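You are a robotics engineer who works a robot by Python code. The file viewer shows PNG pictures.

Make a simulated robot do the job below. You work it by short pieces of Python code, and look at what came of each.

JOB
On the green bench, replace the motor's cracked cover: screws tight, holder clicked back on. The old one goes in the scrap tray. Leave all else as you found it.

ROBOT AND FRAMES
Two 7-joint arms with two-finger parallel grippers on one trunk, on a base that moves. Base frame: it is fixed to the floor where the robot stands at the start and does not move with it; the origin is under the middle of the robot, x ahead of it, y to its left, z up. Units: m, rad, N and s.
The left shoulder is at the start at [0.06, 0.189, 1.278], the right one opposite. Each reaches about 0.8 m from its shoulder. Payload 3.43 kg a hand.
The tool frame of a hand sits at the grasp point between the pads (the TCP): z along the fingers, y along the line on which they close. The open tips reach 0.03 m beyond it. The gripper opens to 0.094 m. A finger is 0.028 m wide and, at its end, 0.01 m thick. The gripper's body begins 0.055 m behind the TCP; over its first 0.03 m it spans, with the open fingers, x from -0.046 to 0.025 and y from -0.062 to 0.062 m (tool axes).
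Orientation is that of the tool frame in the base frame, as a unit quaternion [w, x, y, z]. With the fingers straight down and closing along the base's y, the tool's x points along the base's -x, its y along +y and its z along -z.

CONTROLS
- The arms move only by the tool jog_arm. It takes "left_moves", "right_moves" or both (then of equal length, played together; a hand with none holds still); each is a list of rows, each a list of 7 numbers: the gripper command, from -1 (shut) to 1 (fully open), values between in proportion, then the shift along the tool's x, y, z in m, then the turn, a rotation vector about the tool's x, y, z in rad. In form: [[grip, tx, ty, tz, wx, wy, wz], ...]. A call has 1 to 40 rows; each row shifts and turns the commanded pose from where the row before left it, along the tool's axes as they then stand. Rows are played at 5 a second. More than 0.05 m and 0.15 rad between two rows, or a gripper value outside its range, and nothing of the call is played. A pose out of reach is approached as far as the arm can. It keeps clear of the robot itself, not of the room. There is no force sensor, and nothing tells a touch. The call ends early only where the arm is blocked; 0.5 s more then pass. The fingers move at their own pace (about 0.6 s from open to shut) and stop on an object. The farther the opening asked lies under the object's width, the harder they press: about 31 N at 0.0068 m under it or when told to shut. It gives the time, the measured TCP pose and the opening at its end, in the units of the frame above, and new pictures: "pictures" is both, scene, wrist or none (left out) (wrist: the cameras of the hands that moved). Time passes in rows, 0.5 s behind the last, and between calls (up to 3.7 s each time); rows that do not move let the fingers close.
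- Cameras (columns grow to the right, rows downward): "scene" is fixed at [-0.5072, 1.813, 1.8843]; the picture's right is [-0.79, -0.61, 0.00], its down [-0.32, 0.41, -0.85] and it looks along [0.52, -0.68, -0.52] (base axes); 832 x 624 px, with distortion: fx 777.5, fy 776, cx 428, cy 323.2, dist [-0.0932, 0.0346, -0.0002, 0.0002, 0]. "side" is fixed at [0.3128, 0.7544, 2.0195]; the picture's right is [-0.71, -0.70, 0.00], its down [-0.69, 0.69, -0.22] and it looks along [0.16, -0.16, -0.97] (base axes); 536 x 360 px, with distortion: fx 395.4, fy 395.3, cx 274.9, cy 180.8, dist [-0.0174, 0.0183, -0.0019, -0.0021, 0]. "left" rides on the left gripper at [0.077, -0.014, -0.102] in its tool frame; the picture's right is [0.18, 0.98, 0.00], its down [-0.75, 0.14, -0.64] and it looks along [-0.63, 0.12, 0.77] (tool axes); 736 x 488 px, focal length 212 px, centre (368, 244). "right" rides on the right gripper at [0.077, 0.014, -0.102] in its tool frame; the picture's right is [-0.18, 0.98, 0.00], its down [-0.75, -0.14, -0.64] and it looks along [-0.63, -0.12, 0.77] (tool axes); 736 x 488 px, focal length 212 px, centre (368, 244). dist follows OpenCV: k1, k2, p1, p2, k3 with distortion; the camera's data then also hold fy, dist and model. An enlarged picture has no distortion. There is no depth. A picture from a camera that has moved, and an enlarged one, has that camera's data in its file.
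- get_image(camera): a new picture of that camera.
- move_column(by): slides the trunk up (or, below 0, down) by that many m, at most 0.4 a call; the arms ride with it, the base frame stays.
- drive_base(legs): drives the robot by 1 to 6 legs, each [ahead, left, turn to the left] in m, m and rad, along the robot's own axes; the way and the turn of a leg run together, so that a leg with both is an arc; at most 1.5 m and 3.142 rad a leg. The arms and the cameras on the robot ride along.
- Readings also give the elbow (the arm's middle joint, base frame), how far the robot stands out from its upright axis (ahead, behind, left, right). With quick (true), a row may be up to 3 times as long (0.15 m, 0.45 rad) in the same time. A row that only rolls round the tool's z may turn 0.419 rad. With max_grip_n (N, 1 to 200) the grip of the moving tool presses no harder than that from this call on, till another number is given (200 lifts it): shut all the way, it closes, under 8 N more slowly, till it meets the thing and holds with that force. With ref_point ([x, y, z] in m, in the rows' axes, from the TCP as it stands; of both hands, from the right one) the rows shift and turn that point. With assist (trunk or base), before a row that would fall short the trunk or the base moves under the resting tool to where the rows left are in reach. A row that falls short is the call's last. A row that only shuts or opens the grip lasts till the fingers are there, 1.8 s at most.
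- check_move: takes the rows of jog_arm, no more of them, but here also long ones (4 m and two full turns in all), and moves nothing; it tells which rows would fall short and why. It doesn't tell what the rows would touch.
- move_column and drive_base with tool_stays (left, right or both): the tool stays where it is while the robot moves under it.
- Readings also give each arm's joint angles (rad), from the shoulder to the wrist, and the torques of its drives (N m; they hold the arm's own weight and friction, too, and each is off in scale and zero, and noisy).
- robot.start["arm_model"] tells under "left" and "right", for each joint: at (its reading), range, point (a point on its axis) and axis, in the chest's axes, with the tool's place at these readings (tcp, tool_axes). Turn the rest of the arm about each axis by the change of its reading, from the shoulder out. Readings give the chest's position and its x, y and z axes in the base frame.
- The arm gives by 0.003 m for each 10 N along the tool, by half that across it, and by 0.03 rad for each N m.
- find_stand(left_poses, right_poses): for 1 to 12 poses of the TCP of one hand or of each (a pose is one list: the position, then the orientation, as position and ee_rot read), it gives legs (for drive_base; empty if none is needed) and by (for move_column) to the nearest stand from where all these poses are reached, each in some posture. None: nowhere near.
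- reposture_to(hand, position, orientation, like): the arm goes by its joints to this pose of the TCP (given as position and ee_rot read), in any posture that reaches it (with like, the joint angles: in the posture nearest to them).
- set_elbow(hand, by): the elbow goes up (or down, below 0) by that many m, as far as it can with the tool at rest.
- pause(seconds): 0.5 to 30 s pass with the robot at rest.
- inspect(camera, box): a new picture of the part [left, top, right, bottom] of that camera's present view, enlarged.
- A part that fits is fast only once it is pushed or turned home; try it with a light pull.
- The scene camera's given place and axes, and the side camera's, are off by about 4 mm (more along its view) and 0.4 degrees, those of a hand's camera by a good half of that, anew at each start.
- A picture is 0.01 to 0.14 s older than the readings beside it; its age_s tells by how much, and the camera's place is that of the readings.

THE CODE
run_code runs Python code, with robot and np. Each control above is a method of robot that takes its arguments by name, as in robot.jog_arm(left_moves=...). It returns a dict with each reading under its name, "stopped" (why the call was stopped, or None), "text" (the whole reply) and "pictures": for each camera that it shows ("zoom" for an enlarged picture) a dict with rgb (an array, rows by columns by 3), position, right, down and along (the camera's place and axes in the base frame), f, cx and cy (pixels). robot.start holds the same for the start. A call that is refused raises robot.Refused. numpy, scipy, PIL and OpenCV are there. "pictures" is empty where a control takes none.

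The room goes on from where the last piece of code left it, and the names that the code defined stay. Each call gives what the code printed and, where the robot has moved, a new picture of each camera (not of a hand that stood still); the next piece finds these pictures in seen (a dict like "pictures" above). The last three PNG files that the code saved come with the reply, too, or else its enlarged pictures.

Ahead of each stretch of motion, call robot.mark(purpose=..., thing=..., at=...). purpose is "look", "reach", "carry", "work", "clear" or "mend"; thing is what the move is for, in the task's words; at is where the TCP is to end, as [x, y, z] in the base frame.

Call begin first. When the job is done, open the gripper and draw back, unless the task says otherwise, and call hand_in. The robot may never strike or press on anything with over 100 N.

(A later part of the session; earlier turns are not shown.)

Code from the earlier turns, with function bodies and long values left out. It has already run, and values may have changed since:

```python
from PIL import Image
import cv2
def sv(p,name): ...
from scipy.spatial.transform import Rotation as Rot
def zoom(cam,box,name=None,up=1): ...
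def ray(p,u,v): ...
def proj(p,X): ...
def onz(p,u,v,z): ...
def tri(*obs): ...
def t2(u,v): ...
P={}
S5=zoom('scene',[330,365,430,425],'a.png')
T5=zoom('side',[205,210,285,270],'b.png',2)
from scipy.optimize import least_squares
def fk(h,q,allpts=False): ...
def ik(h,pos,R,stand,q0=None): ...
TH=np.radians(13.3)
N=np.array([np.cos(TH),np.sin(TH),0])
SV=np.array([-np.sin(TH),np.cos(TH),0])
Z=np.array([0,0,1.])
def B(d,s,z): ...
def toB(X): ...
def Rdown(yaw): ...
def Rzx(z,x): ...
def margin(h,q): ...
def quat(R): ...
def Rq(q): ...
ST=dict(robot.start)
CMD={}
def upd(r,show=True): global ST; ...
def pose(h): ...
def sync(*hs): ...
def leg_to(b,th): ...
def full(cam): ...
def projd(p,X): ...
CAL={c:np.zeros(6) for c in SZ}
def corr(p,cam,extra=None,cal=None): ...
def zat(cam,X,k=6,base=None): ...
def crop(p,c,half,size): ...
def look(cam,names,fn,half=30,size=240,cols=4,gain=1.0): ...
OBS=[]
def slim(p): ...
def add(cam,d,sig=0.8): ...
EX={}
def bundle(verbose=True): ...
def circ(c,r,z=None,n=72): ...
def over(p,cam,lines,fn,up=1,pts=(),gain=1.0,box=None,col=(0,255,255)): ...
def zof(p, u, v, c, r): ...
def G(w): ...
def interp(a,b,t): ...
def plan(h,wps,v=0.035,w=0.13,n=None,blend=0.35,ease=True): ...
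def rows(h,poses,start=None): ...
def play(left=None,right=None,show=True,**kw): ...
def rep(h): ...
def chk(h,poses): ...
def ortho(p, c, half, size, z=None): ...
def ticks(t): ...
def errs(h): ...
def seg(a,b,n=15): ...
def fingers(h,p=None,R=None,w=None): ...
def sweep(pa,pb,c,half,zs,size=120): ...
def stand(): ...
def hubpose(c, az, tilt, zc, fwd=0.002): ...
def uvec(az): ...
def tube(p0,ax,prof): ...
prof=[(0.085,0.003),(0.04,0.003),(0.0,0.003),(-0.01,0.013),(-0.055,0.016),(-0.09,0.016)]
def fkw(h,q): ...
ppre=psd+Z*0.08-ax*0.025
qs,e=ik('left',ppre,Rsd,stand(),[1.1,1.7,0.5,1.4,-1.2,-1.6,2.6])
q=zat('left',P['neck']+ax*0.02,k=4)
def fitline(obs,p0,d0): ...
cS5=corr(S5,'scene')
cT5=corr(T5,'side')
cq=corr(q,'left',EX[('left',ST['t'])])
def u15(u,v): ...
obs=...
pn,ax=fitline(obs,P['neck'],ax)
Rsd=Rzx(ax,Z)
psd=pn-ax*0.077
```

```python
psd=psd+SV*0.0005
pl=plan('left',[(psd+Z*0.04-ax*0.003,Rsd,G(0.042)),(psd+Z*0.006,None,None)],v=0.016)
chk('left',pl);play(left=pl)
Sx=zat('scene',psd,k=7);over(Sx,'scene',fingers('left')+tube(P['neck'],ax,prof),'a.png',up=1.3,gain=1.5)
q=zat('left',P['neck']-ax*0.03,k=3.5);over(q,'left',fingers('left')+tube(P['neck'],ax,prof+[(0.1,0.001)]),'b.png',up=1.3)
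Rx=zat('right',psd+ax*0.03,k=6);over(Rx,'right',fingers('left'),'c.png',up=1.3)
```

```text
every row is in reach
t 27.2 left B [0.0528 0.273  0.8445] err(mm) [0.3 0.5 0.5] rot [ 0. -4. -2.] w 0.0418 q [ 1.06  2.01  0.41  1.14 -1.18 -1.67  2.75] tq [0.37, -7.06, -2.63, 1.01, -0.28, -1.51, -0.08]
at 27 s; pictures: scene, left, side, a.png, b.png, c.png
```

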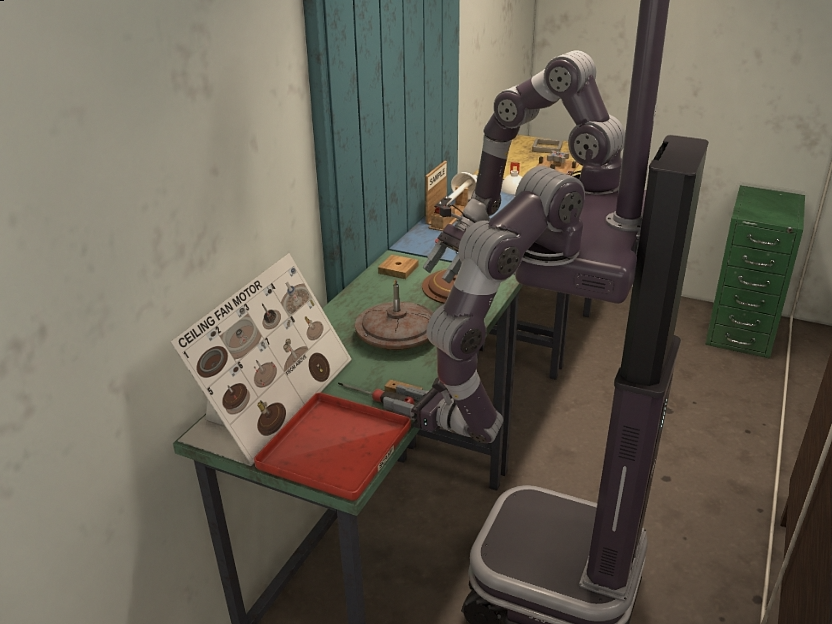

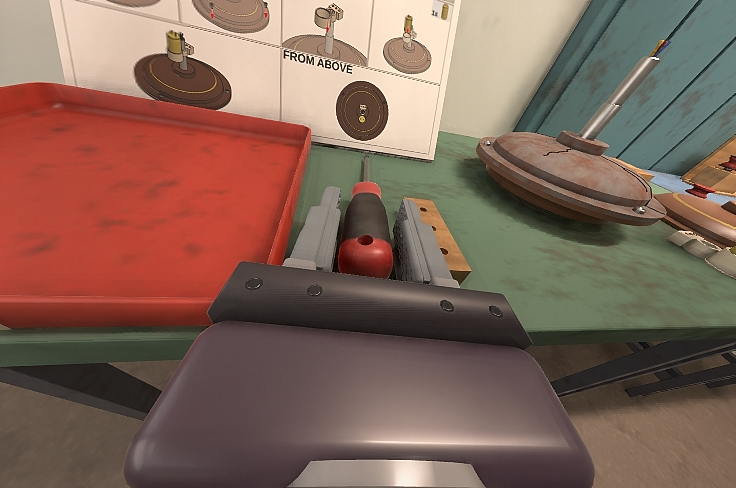

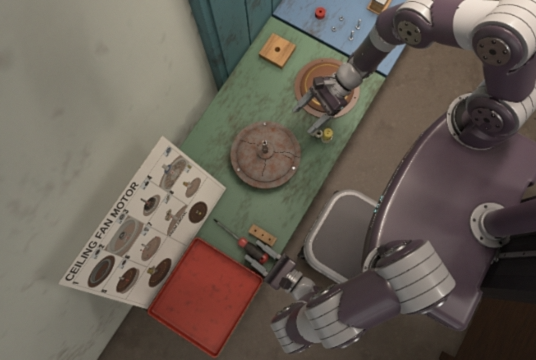

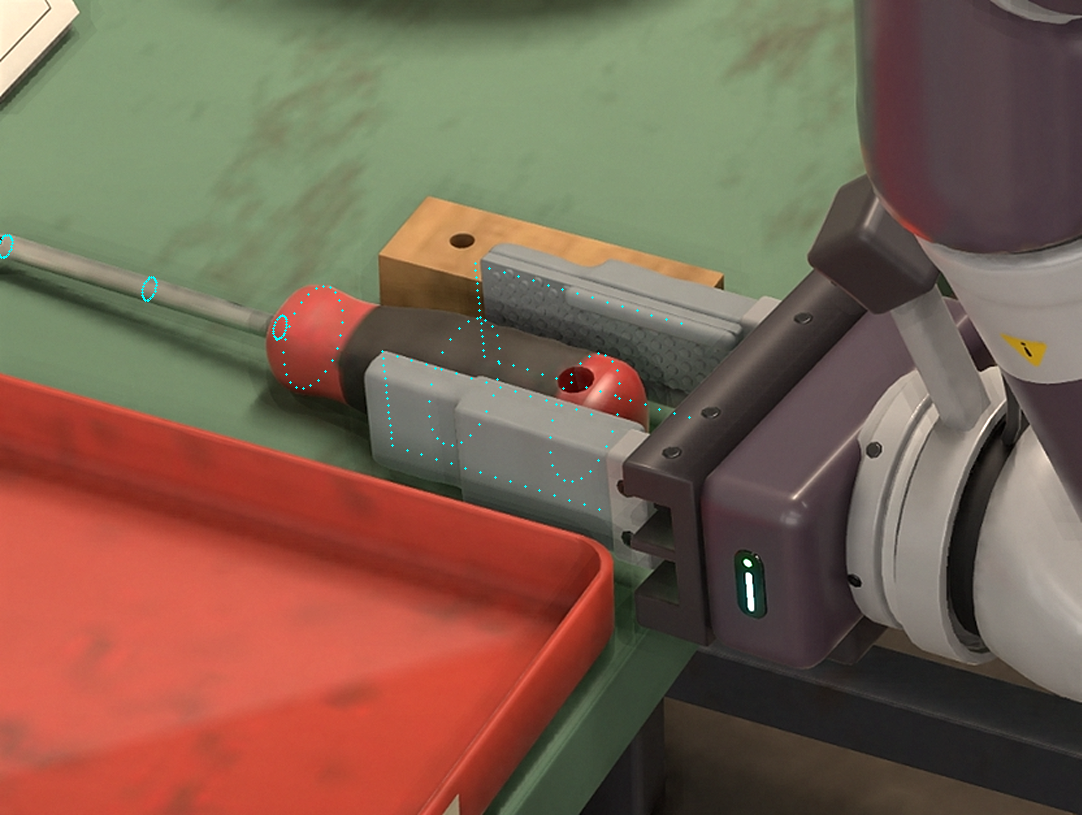

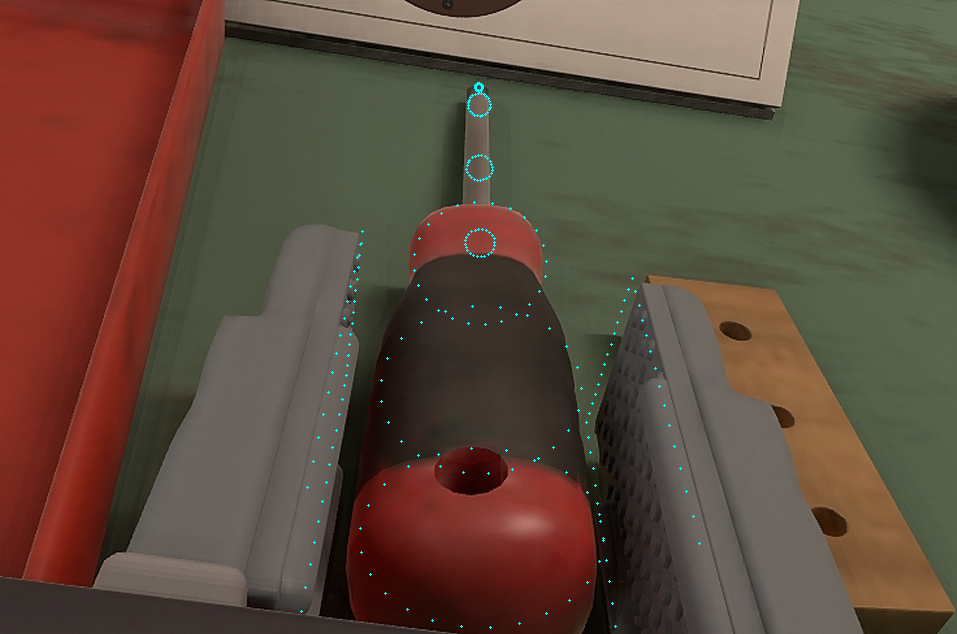

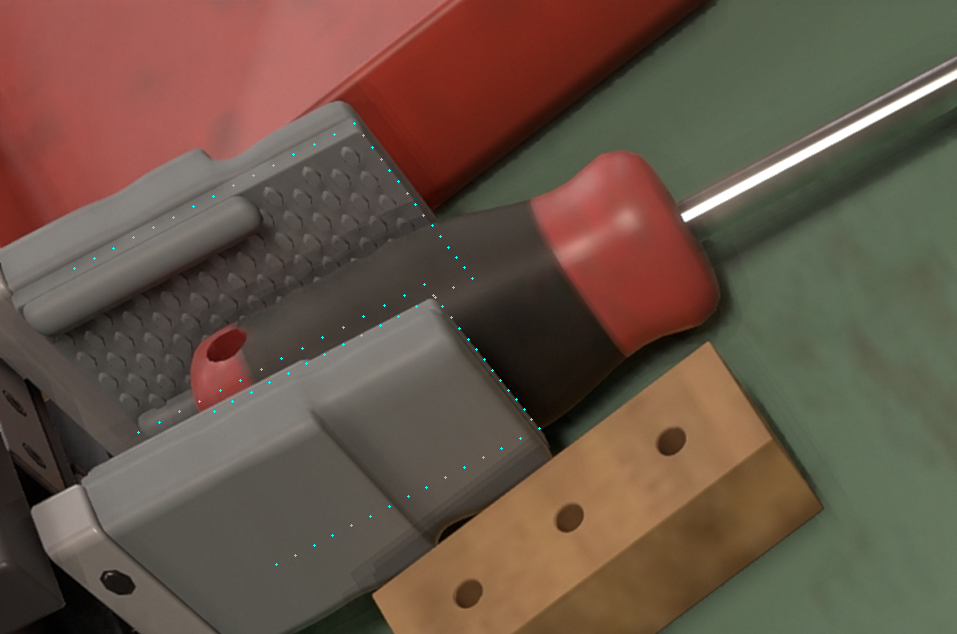

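```python
look('left',['h1','h3','screwA','screwB'],'c.png',half=60)
play(left=plan('left',[(psd+SV*0.0003+Z*0.0002,)],n=2)+[[psd+SV*0.0003+Z*0.0002,Rsd,G(0.042)]])
play(left=plan('left',[(None,None,-1)],n=1))
SD0=[CMD['left'][0].copy(),CMD['left'][1].copy()];SD0m=pose('left')
Sx=zat('scene',psd+ax*0.06,k=6);over(Sx,'scene',fingers('left')+tube(P['neck'],ax,prof),'a.png',up=1.3,gain=1.5)
q=zat('left',P['neck']-ax*0.03,k=3.5);over(q,'left',fingers('left')+tube(P['neck'],ax,prof+[(0.1,0.001)]),'b.png',up=1.3)
```

```text
t 28.1 left B [0.0529 0.2727 0.8398] err(mm) [ 0.3 -0.1  1.6] rot [ 9. 11. -7.] w 0.0418 q [ 1.06  2.02  0.4   1.13 -1.18 -1.66  2.75] tq [1.77, -5.65, -2.4, 0.58, 0.78, 0.66, 0.4]
t 28.7 left B [0.053  0.2728 0.8396] err(mm) [ 0.5 -0.1  1.4] rot [ 9. 15. -4.] w 0.0339 q [ 1.06  2.02  0.41  1.14 -1.18 -1.65  2.75] tq [1.12, -5.25, -2.92, 0.38, 0.37, 0.02, 0.4]
at 29 s; pictures: scene, left, side, c.png, a.png, b.png
```

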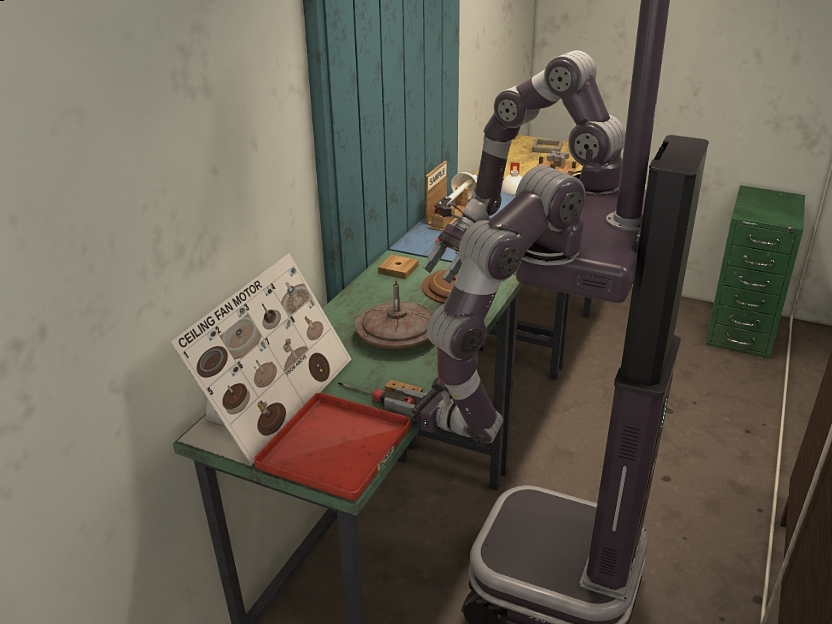

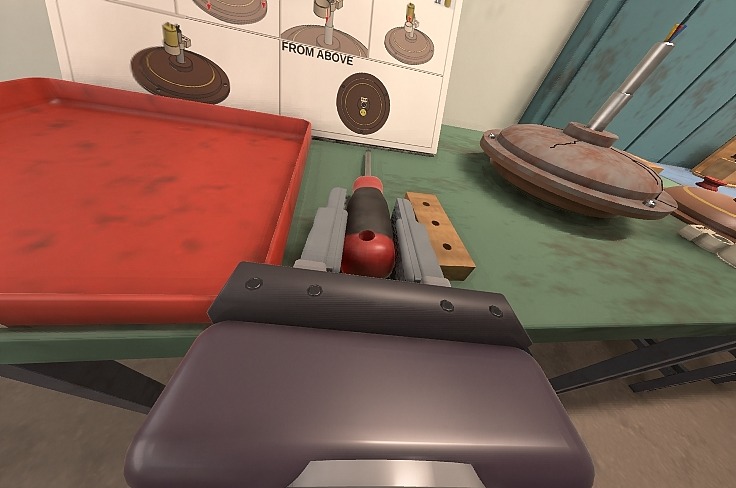

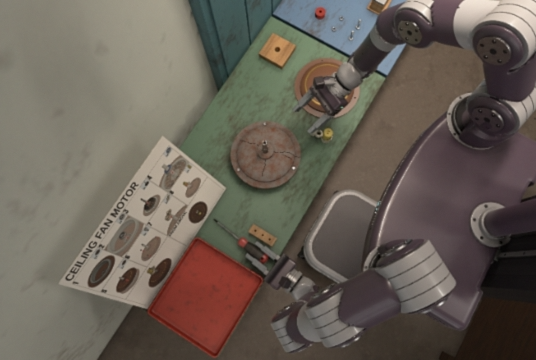

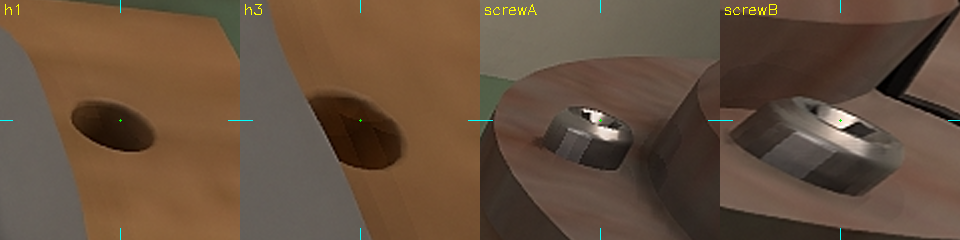

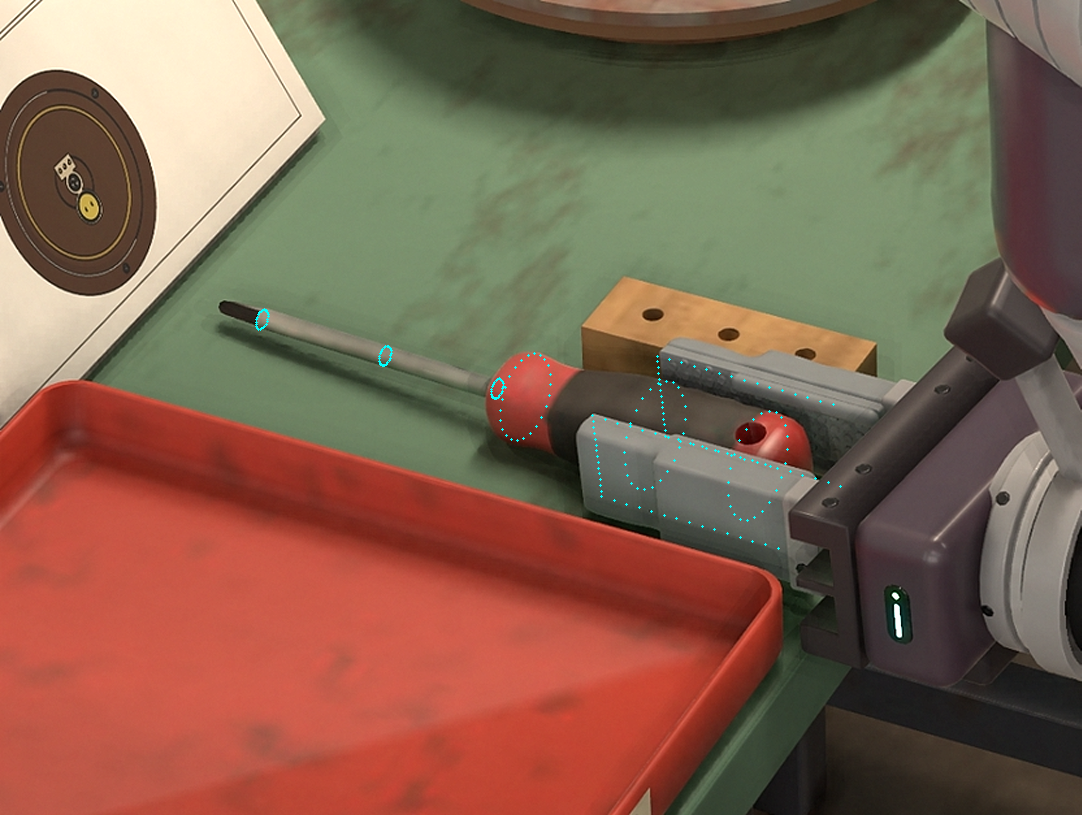

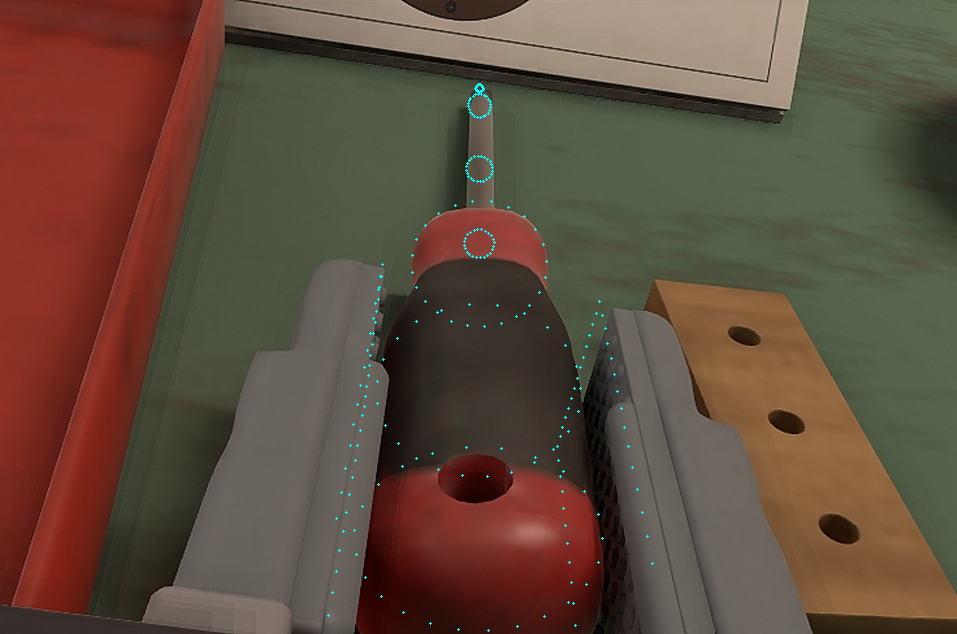

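```python
add('left',dict(h1=(113,126),screwA=(597,120),screwB=(832,122)),1.5)
bundle(False)
C=(P['screwA']+P['screwB']+P['screwC'])/3
q=zat('left',C-Z*0.015,k=3.2);over(q,'left',[circ(C,0.05,0.821),circ(C,0.07,0.821)],'a.png',up=1.4,gain=1.4)
robot.mark(purpose='carry',thing='screwdriver to the first screw',at=list(P['screwB']+Z*0.2))
TIP=np.array([-0.001,0,0.177])
pl=plan('left',[(SD0[0]+Z*0.03,),(SD0[0]+Z*0.13-SV*0.01,)],v=0.03);chk('left',pl)
play(left=pl)
q0=np.array(ST['left_joint angles'])
pT=P['screwB']+Z*(0.177+0.04)
for j7 in (-2.8,):
    qs,e=ik('left',pT,Rdown(TH-0.5+j7),stand(),[-0.5,0.4,0.5,1.6,0,0.6,j7]);print(qs,e)
for t in np.linspace(0,1,11):
    p,R,pts=fkw('left',q0+(qs-q0)*t);print(round(t,1),toB(p),'tip',toB(p+R@TIP),'cam',toB(p+R@[0.077,0,-0.102]),'wrist',toB(pts[5]))
```

```text
rms 0.3308585189806984 []
every row is in reach
t 30.5 left B [0.0533 0.2617 0.9678] err(mm) [ 0.8 -1.1 -0.4] rot [-1.  0. -1.] w 0.0339 q [ 1.03  1.53  0.62  1.64 -1.19 -1.77  2.54] tq [0.53, -7.39, -3.0, 2.11, -0.71, -1.82, -0.06]
[-0.4888  0.4384  0.6201  1.6753  0.003   0.4077 -2.8119] 5.172499213674149e-07
0.0 [0.0526 0.2608 0.9696] tip [0.2279 0.2403 0.9564] cam [-0.0432  0.2719  1.0535] wrist [-0.1505  0.2847  0.9838]
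0.1 [0.0798 0.2492 0.9456] tip [0.2443 0.2054 0.8971] cam [-0.011   0.2259  1.0324] wrist [-0.1107  0.3008  1.001 ]
0.2 [0.1037 0.2403 0.9282] tip [0.251  0.1849 0.8471] cam [0.0024 0.2003 0.9949] wrist [-0.0665  0.3055  1.0219]
0.3 [0.1259 0.2314 0.9198] tip [0.2535 0.1748 0.811 ] cam [0.0089 0.2042 0.9634] wrist [-0.0211  0.2979  1.0463]
0.4 [0.1462 0.2193 0.9215] tip [0.254  0.1688 0.7905] cam [0.0233 0.228  0.9554] wrist [0.0223 0.278  1.0739]
0.5 [0.163  0.2009 0.9328] tip [0.2521 0.1608 0.7853] cam [0.0537 0.2511 0.976 ] wrist [0.0607 0.2469 1.1044]
0.6 [0.1735 0.1742 0.9524] tip [0.2452 0.1458 0.7931] cam [0.0981 0.2537 1.0182] wrist [0.0911 0.206  1.1374]
0.7 [0.1748 0.1387 0.9785] tip [0.2295 0.1212 0.8111] cam [0.1465 0.2249 1.0686] wrist [0.1114 0.1578 1.1726]
0.8 [0.1641 0.0956 1.0094] tip [0.2016 0.0867 0.8366] cam [0.1845 0.1643 1.1152] wrist [0.12   0.105  1.2094]
0.9 [0.1393 0.0476 1.0438] tip [0.1585 0.0444 0.8679] cam [0.1978 0.0801 1.1527] wrist [0.1161 0.0507 1.2475]
1.0 [ 0.0996 -0.0018  1.0814] tip [ 0.0986 -0.0016  0.9044] cam [ 0.1756 -0.0139  1.1834] wrist [ 0.0997 -0.0018  1.2864]
at 31 s; pictures: scene, left, side, a.png
```

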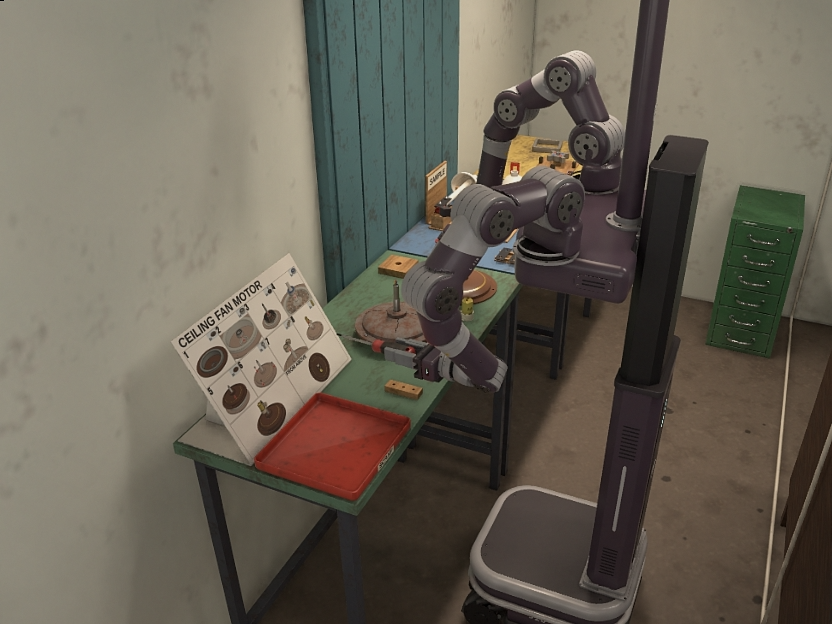

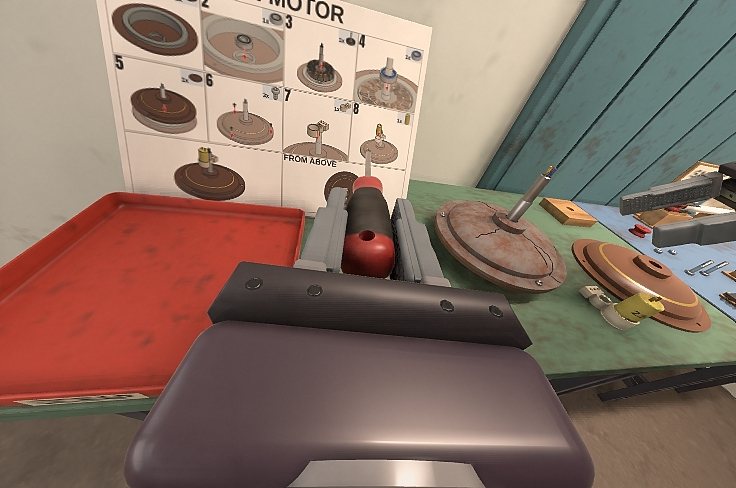

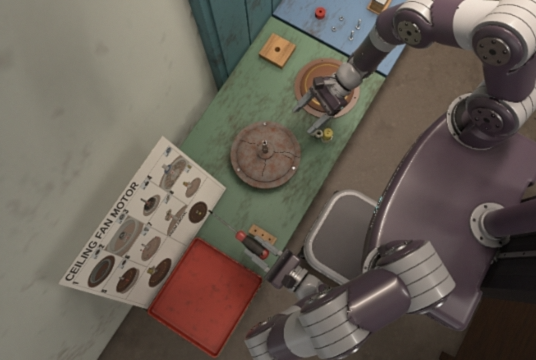

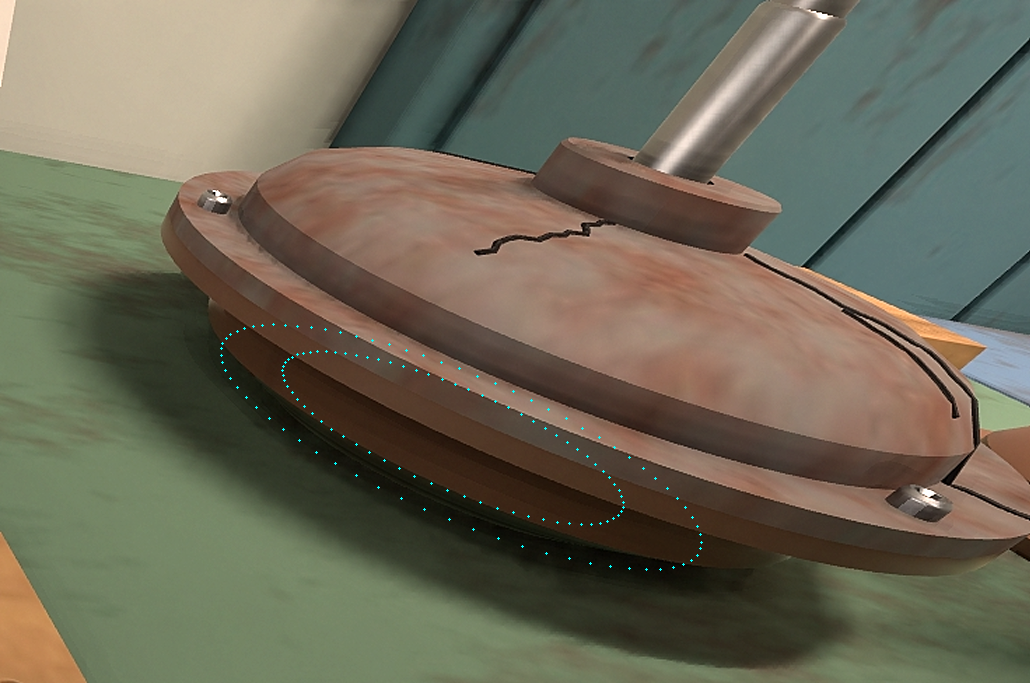

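```python
from scipy.interpolate import PchipInterpolator as PC
shL=toB(fkw('left',q0)[2][1]);print('shoulder',shL)
def Rhand(psi,phi,rho):
    u=uvec(psi);z=u*np.cos(phi)-Z*np.sin(phi);x=u*np.sin(phi)+Z*np.cos(phi)
    return Rzx(z,x)@Rot.from_rotvec([0,0,rho]).as_matrix()
p0,R0_,_=CMD['left'];t0=toB(p0+R0_@TIP);psi0=np.arctan2(SV@R0_[:,2],N@R0_[:,2]);phi0=np.arcsin(-R0_[2,2])
A=toB(P['screwA'])
ts=[0,0.4,0.7,1.0]
tp=PC(ts,np.array([t0,[0.295,0.105,0.945],[0.285,0.088,0.925],[A[0],A[1],A[2]+0.03]]))
phi=PC(ts,[phi0,np.radians(35),np.radians(65),np.pi/2]);rho=PC([0,0.4,1],[0,1.1,2.6])
def pathpose(t):
    x=tp(t);ps=np.arctan2(x[1]-shL[1],x[0]-shL[0]);k=min(1,t/0.4);k=k*k*(3-2*k)
    R=Rhand(psi0+(ps-psi0)*k,float(phi(t)),float(rho(t)));return [B(*x)-R@TIP,R,-1.0]
n=24;wt=np.ones(n);wt[[0,-1]]=.4;wt[[1,-2]]=.75;tt=np.cumsum(wt)/wt.sum()
pl=[pathpose(t) for t in tt];rw=np.array(rows('left',pl));print(np.linalg.norm(rw[:,1:4],axis=1).max(),np.linalg.norm(rw[:,4:],axis=1).max())
q=q0
for x in pl[1::2]:
    q,e=ik('left',x[0],x[1],stand(),q);print(np.round(q,2),round(e,4),'tcp',np.round(toB(x[0]),3),'cam',np.round(toB(x[0]+x[1]@[0.077,0,-0.102]),3))
chk('left',pl)
```

```text
shoulder [-0.2196  0.1689  1.3296]
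0.028657876189927663 0.14554249757990104
[ 0.8   1.47  0.67  1.72 -0.95 -1.89  2.43] 0.0 tcp [0.068 0.235 0.978] cam [-0.024  0.233  1.067]
[ 0.3   1.26  0.83  1.79 -0.4  -2.01  2.48] 0.0 tcp [0.093 0.189 0.996] cam [0.009 0.165 1.09 ]
[-0.    1.1   0.77  1.93 -0.07 -1.87  2.45] 0.0 tcp [0.116 0.154 1.014] cam [0.039 0.113 1.108]
[-0.1   0.95  0.68  2.05  0.   -1.62  2.25] 0.0 tcp [0.137 0.132 1.032] cam [0.064 0.08  1.123]
[-0.13  0.82  0.57  2.14  0.   -1.33  2.02] 0.0 tcp [0.153 0.121 1.049] cam [0.081 0.06  1.135]
[-0.14  0.72  0.44  2.17  0.   -0.98  1.78] 0.0 tcp [0.169 0.113 1.065] cam [0.098 0.047 1.148]
[-0.15  0.67  0.32  2.13  0.   -0.6   1.55] 0.0 tcp [0.188 0.106 1.077] cam [0.115 0.039 1.159]
[-0.16  0.68  0.23  2.02  0.   -0.25  1.32] 0.0 tcp [0.207 0.1   1.084] cam [0.133 0.036 1.167]
[-0.16  0.74  0.15  1.88  0.01  0.04  1.09] 0.0 tcp [0.222 0.096 1.086] cam [0.146 0.039 1.172]
[-0.16  0.82  0.09  1.75  0.    0.29  0.88] 0.0 tcp [0.232 0.093 1.084] cam [0.155 0.046 1.174]
[-0.17  0.92  0.03  1.63  0.    0.5   0.66] 0.0 tcp [0.237 0.091 1.077] cam [0.163 0.055 1.175]
[-0.17  0.97  0.    1.56  0.    0.61  0.54] 0.0 tcp [0.239 0.09  1.071] cam [0.167 0.062 1.173]
every row is in reach
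at 31 s; pictures: scene, side
```

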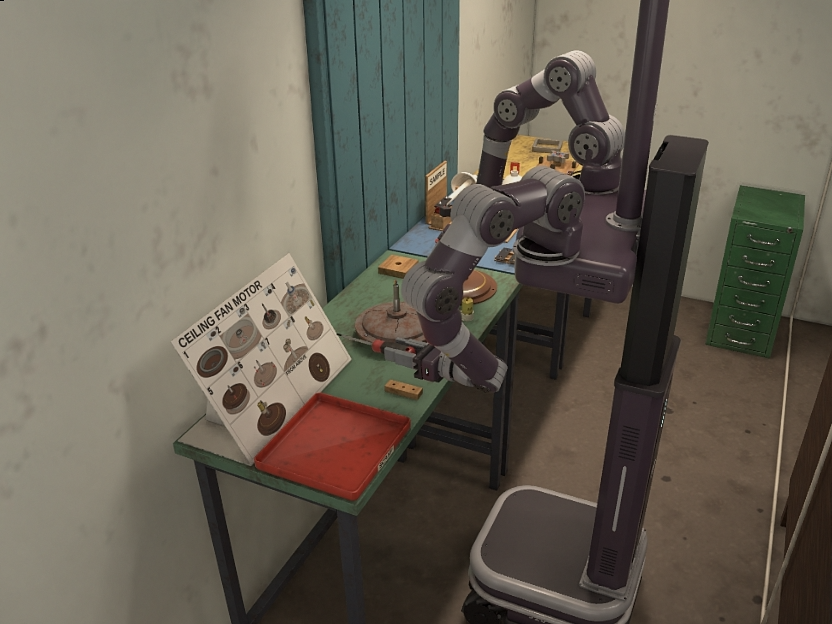

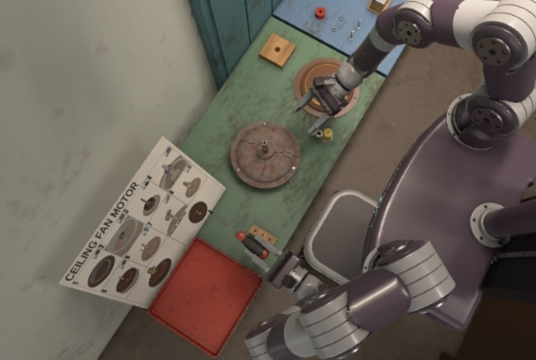

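```python
robot.mark(purpose='carry',thing='screwdriver to the first screw',at=list(pl[-1][0]))
play(left=pl)
def tipw(h='left'):
    p,R=pose(h);return p+R@TIP
P['TIP']=tipw();print(toB(P['TIP']))
def views(X,cams,fn,half=0.015,size=400,gain=None,marks=()):
    tiles=[]
    for cam in cams:
        q=zat(cam,X)
        if q is None: continue
        cq=corr(q,cam,EX.get((cam,q['t'])));c=proj(cq,X);depth=(X-cq['position'])@cq['along'];hp=half*q['f']/depth
        t=crop(q,c,hp,size);g=(gain or {}).get(cam,1.4 if cam in('scene',) else 1.15)
        t=ticks(np.clip(t*g,0,255).astype(np.uint8));s=size/(2*hp)
        for M in marks:
            u,v=(proj(cq,M)-c)*s+size/2-.5;cv2.drawMarker(t,(int(round(u)),int(round(v))),(255,0,255),cv2.MARKER_CROSS,7,1)
        cv2.putText(t,cam,(3,14),0,0.5,(255,255,0),1)
        i=len(tiles);VW[cam]=(q,c,s,i*size+size/2-.5,size/2-.5);tiles.append(t)
    im=np.hstack(tiles)
    if fn: Image.fromarray(im).save(fn)
    return im
VW={}
def vp(cam,u,v):
    q,c,s,u0,v0=VW[cam];return (corr(q,cam,EX.get((cam,q['t']))),*(c+np.array([u-u0,v-v0])/s))
views(P['TIP'],['scene','left','right'],'a.png',half=0.012)
look('left',['screwA','screwB','screwC','shafttop','h1','h2','h3','nh1'],'b.png',half=40)
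```

```text
t 36.3 left B [0.2393 0.0895 1.0717] err(mm) [ 0.6 -0.4  0.3] rot [-3. -3.  5.] w 0.0339 q [-0.17  0.93  0.09  1.52  0.    0.6   0.55] tq [0.44, -12.24, -13.96, -3.2, 0.0, -0.02, 0.0]
[0.2407 0.0892 0.8947]
at 36 s; pictures: scene, left, side, a.png, b.png
```

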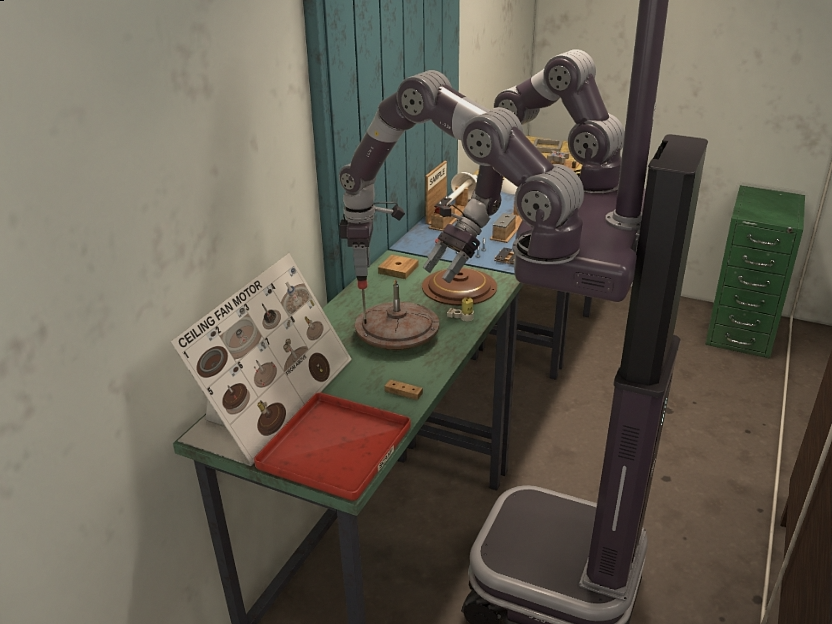

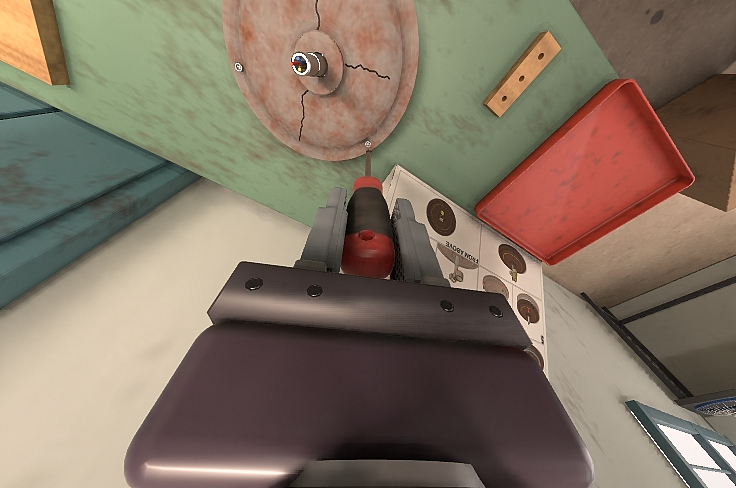

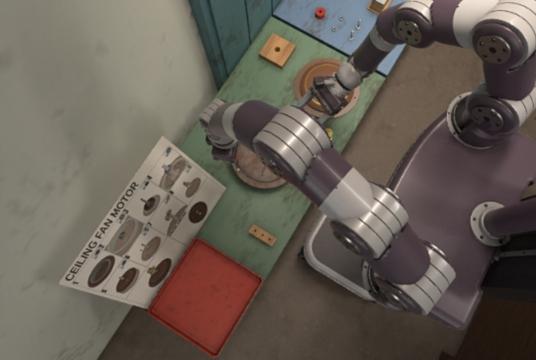

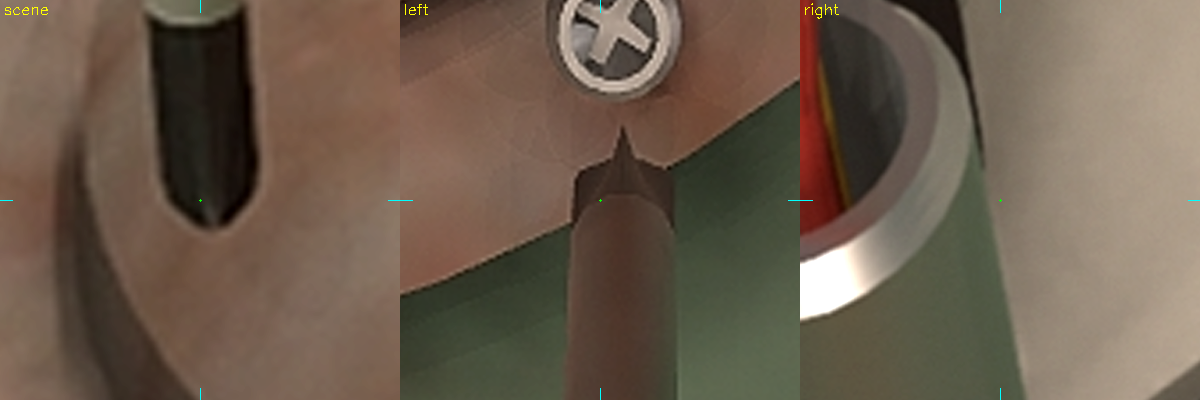

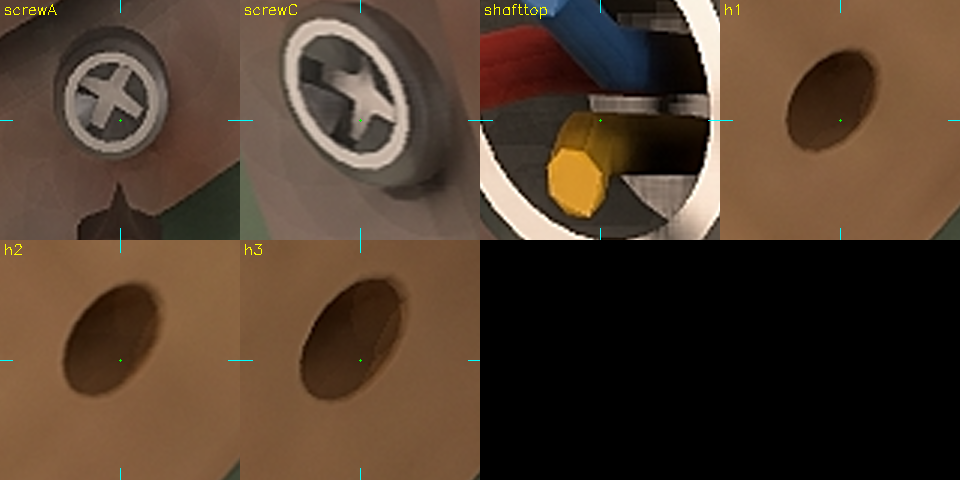

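```python
add('left',dict(screwA=(114,103),screwC=(346,94),h1=(831,101),h2=(110,339),h3=(352,339)),1.2)
bundle(False);print(EX[('left',ST['t'])]*1000,CAL['left']*1000)
def tpose(h):
    # tool pose corrected by the landmarks that the hand's own camera saw
    p,R=pose(h);e=EX.get((h,ST['t']))
    if e is None: return p,R
    f=full(h);a=corr(f,h);b=corr(f,h,e)
    Ma=np.c_[a['right'],a['down'],a['along']];Mb=np.c_[b['right'],b['down'],b['along']];D=Mb@Ma.T
    return b['position']+D@(p-a['position']),D@R
X,e=tri(vp('scene',209,190),vp('left',624,170));p,R=tpose('left');print(toB(X),e,R.T@(X-p))
o,d=ray(*vp('scene',212,232));t=np.linalg.lstsq(d[:2,None],(X-o)[:2],rcond=None)[0][0];Xa=o+d*t;print('apex',toB(Xa),R.T@(Xa-p))
for uv in [(622,126),(577,173),(672,167)]:
    Y=onz(*vp('left',*uv),X[2]);v=R.T@(Y-X);print(v*1000,np.degrees(np.arctan2(v[1],v[0])))
print({k:toB(P[k]) for k in ['screwA','screwB','screwC']})
q=zat('scene',p+R@[0,0,0.09],k=6);ax_=R[:,2]
over(q,'scene',tube(p+R@(R.T@(X-p)*[1,1,0]),R[:,2],[(0.0,0.016),(0.067,0.013),(0.08,0.003),(0.12,0.003),(0.163,0.003)]),'a.png',up=1.6,gain=1.4)
```

```text
rms 0.3278972515611282 []
[ 0.0762  0.3264  0.0842 -0.6155  0.5266  0.3132] [-0.8135  0.246  -3.6369  1.5453  1.6629 -0.1468]
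[0.239  0.0903 0.896 ] [0.0002, 0.0002] [0.0006 0.0013 0.1759]
apex [0.2391 0.0903 0.8931] [0.0004 0.0013 0.1788]
[ 2.6336 -0.5737 -0.001 ] -12.289939031173313
[-0.464  -2.7144  0.0106] -99.70097356110672
[ 0.9185  2.7767 -0.0114] 71.69596437119311
{'screwA': array([0.2397, 0.0901, 0.864 ]), 'screwB': array([ 0.0996, -0.0019,  0.8639]), 'screwC': array([ 0.2493, -0.0773,  0.8639])}
at 36 s; pictures: a.png
```

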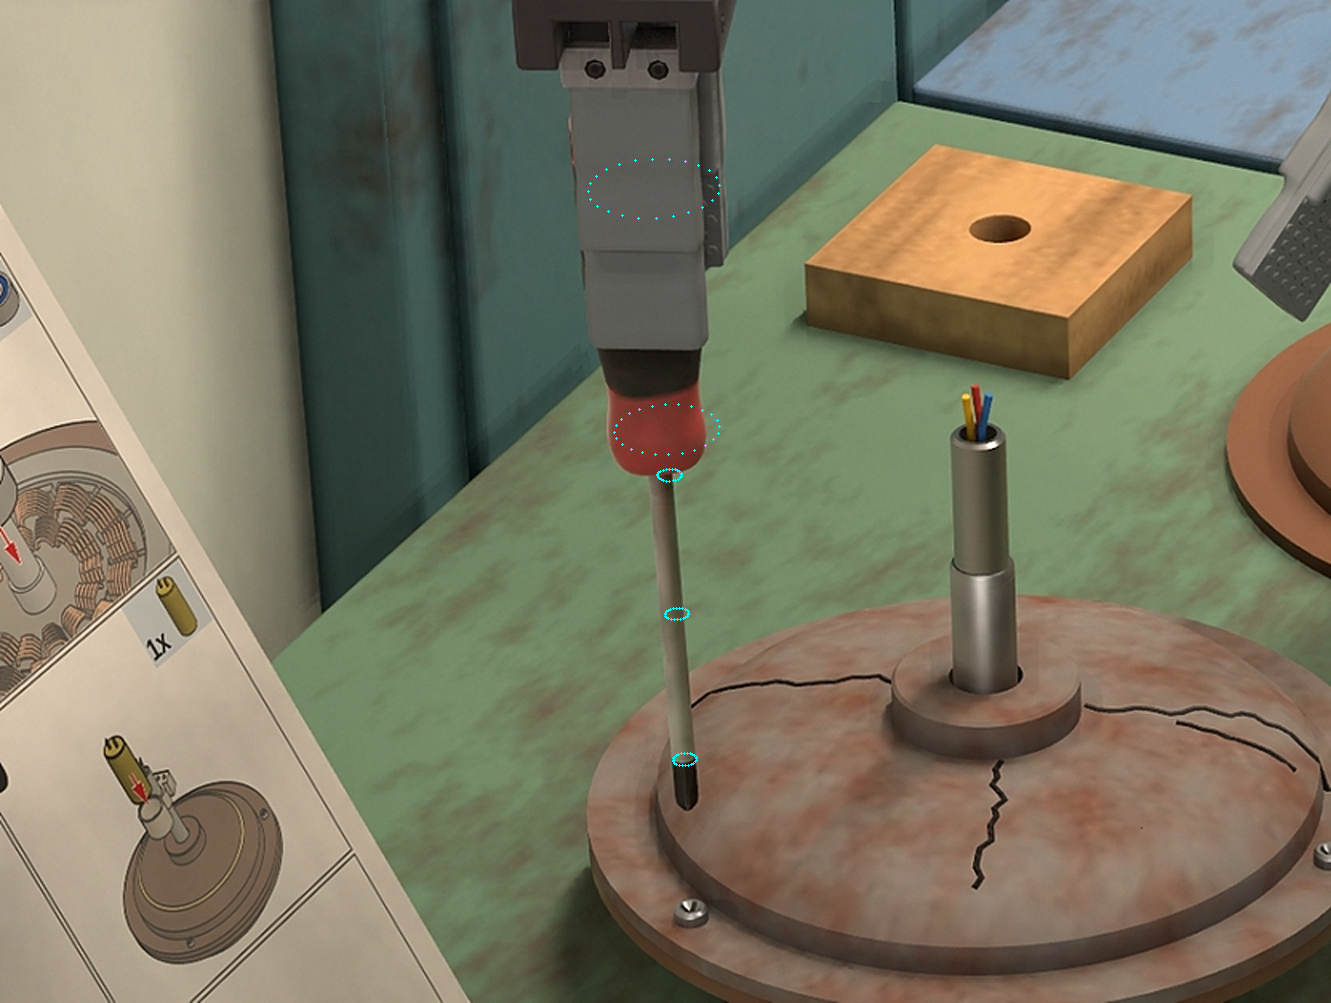

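```python
TIP=np.array([0.0005,0.0013,0.1788]);BL=np.radians(13)
def vpose(tip,psi): 
    R=Rzx(-Z,uvec(psi));return [np.array(tip)-R@TIP,R,-1.0]
LS={}
p,R,_=CMD['left'];LS['tip']=p+R@TIP;LS['psi']=np.arctan2(SV@R[:,0],N@R[:,0])%(2*np.pi);print(toB(LS['tip']),np.degrees(LS['psi']),R[:,2])
def vpath(tip,psi=None,n=None,ease=True,v=0.02,w=0.40):
    psi=LS['psi'] if psi is None else psi;tip=np.array(tip,float)
    m=max(np.linalg.norm(tip-LS['tip'])/v,abs(psi-LS['psi'])/w)
    e=ease and m>3
    n=n or max(1,int(np.ceil(m+(1.0 if e else 0)-1e-6)));wt=np.ones(n)
    if e and n>3: wt[[0,-1]]=0.5
    out=[vpose(LS['tip']+(tip-LS['tip'])*t,LS['psi']+(psi-LS['psi'])*t) for t in np.cumsum(wt)/wt.sum()]
    LS['tip']=tip;LS['psi']=psi;return out
_rows=rows
def rows(h,poses,start=None):
    out=_rows(h,poses,start)
    return [[r[0]]+[0.0 if abs(x)<1e-7 else x for x in r[1:]] for r in out]
OFF=np.zeros(3)
sv_=dict(LS)
pl=vpath(P['screwA']+Z*0.003,np.radians(80.2));print(np.round(rows('left',pl),4))
robot.mark(purpose='reach',thing='screw A with the screwdriver tip',at=list(pl[-1][0]-Z*0.005))
try:
    play(left=pl)
except robot.Refused as e:
    print('refused',e);LS.update(sv_)
views(P['screwA'],['scene','left','right'],'a.png',half=0.012)
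```

```text
[0.2378 0.0909 0.8926] 201.32096125366328 [ 0.  0. -1.]
[[-1.      0.0001 -0.0002  0.0021  0.      0.      0.1762]
 [-1.      0.0002 -0.0003  0.0043  0.      0.      0.3523]
 [-1.      0.0002 -0.0002  0.0043  0.      0.      0.3523]
 [-1.      0.0001 -0.0001  0.0043  0.      0.      0.3523]
 [-1.      0.0002  0.0001  0.0043  0.      0.      0.3523]
 [-1.      0.0002  0.0001  0.0043  0.      0.      0.3523]
 [-1.      0.0002  0.0001  0.0021  0.      0.      0.1762]]
refused row 1 steps farther than a row can; nothing moved
at 36 s; pictures: scene, side, a.png
```

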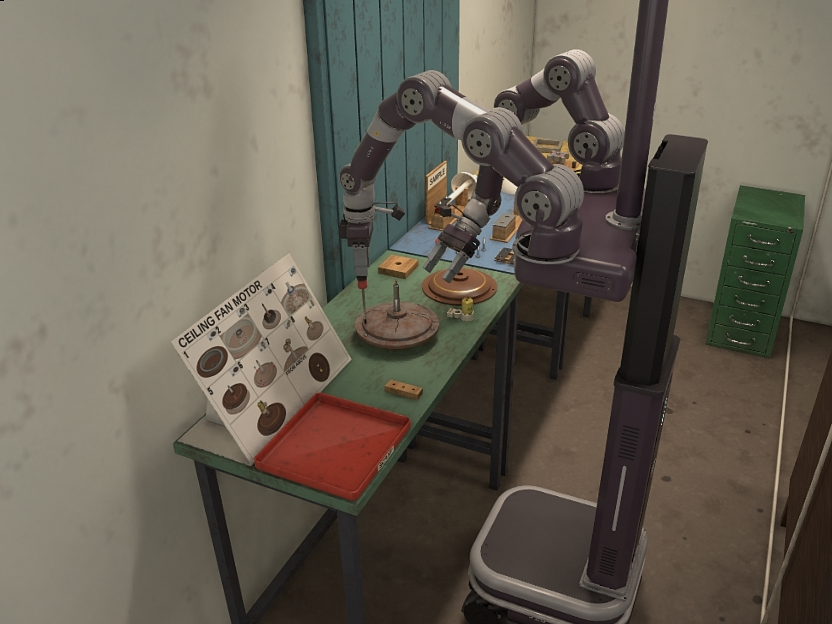

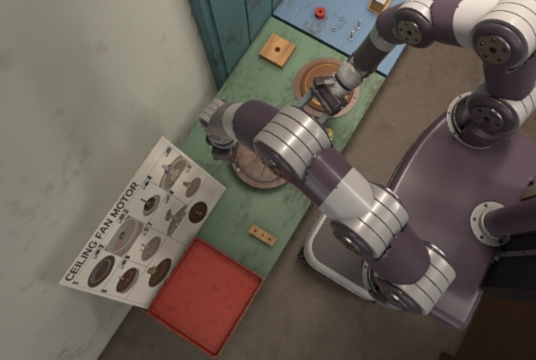

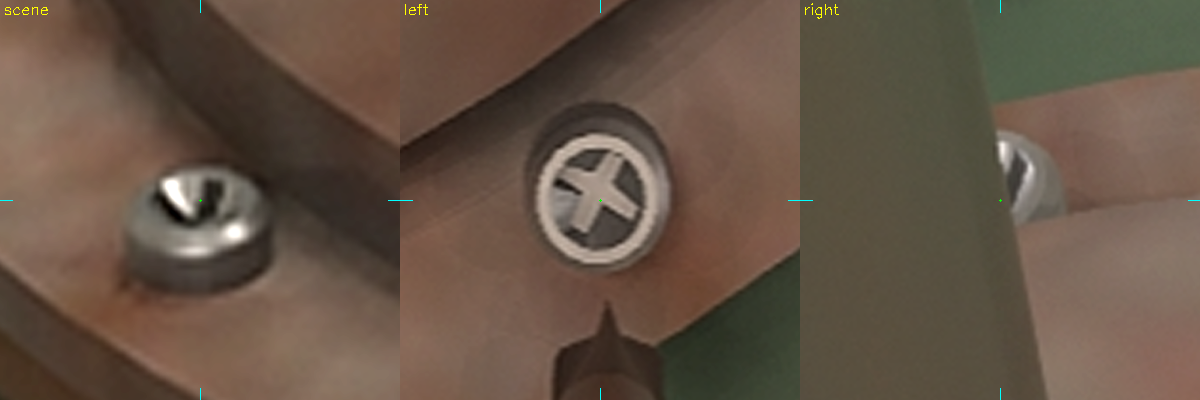

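```python
def roll(dpsi,w=0.40,ease=True):
    m=abs(dpsi)/w;e=ease and m>3
    n=max(1,int(np.ceil(m+(1.0 if e else 0)-1e-6)));wt=np.ones(n)
    if e: wt[[0,-1]]=0.5
    out=[vpose(LS['tip'],LS['psi']+dpsi*t) for t in np.cumsum(wt)/wt.sum()];LS['psi']+=dpsi;return out
def shift(tip,n=None,v=0.02,dpsi=0.0):
    return vpath(tip,LS['psi']+dpsi,n=n,v=v,w=0.14)
def hold(n=1): return [vpose(LS['tip'],LS['psi'])]*n
def sdplay(pl,show=True):
    for i in range(0,len(pl),40):
        a=CMD['left'];rw=[]
        for b in pl[i:i+40]:
            t=a[1].T@((b[0]+b[1]@TIP)-(a[0]+a[1]@TIP));w=Rot.from_matrix(a[1].T@b[1]).as_rotvec()
            rw.append([-1.0]+[0.0 if abs(x)<1e-7 else float(x) for x in np.r_[t,w]]);a=b
        r=robot.jog_arm(left_moves=rw,ref_point=[float(x) for x in TIP]);upd(r,False);CMD['left']=list(a)
        if r['stopped']: print('STOPPED',r['stopped'],r['text']);break
    if show: rep('left');print('   tip read',toB(tipw()),'cmd',toB(LS['tip']),'psi',round(np.degrees(LS['psi']),1))
sv_=dict(LS)
pl=roll(np.radians(80.2)-LS['psi'])+shift(P['screwA']+Z*0.003-N*0.001,v=0.012)
try: sdplay(pl)
except robot.Refused as e:
    print('refused',e);LS.update(sv_)
views(P['screwA'],['scene','left','right'],'a.png',half=0.012)
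look('left',['screwB','screwC','shafttop','h1','h2','h3','sb2','sb4'],'b.png',half=40)
```

```text
t 38.7 left B [0.2363 0.0894 1.0452] err(mm) [-1.  -0.5 -0.6] rot [ 3. -3.  3.] w 0.0339 q [-0.18  0.96  0.15  1.47 -0.01  0.56 -1.56] tq [0.44, -12.16, -13.85, -2.98, 0.02, -0.11, -0.02]
   tip read [0.2383 0.09   0.8664] cmd [0.2387 0.0901 0.867 ] psi 80.2
at 39 s; pictures: scene, left, side, a.png, b.png
```

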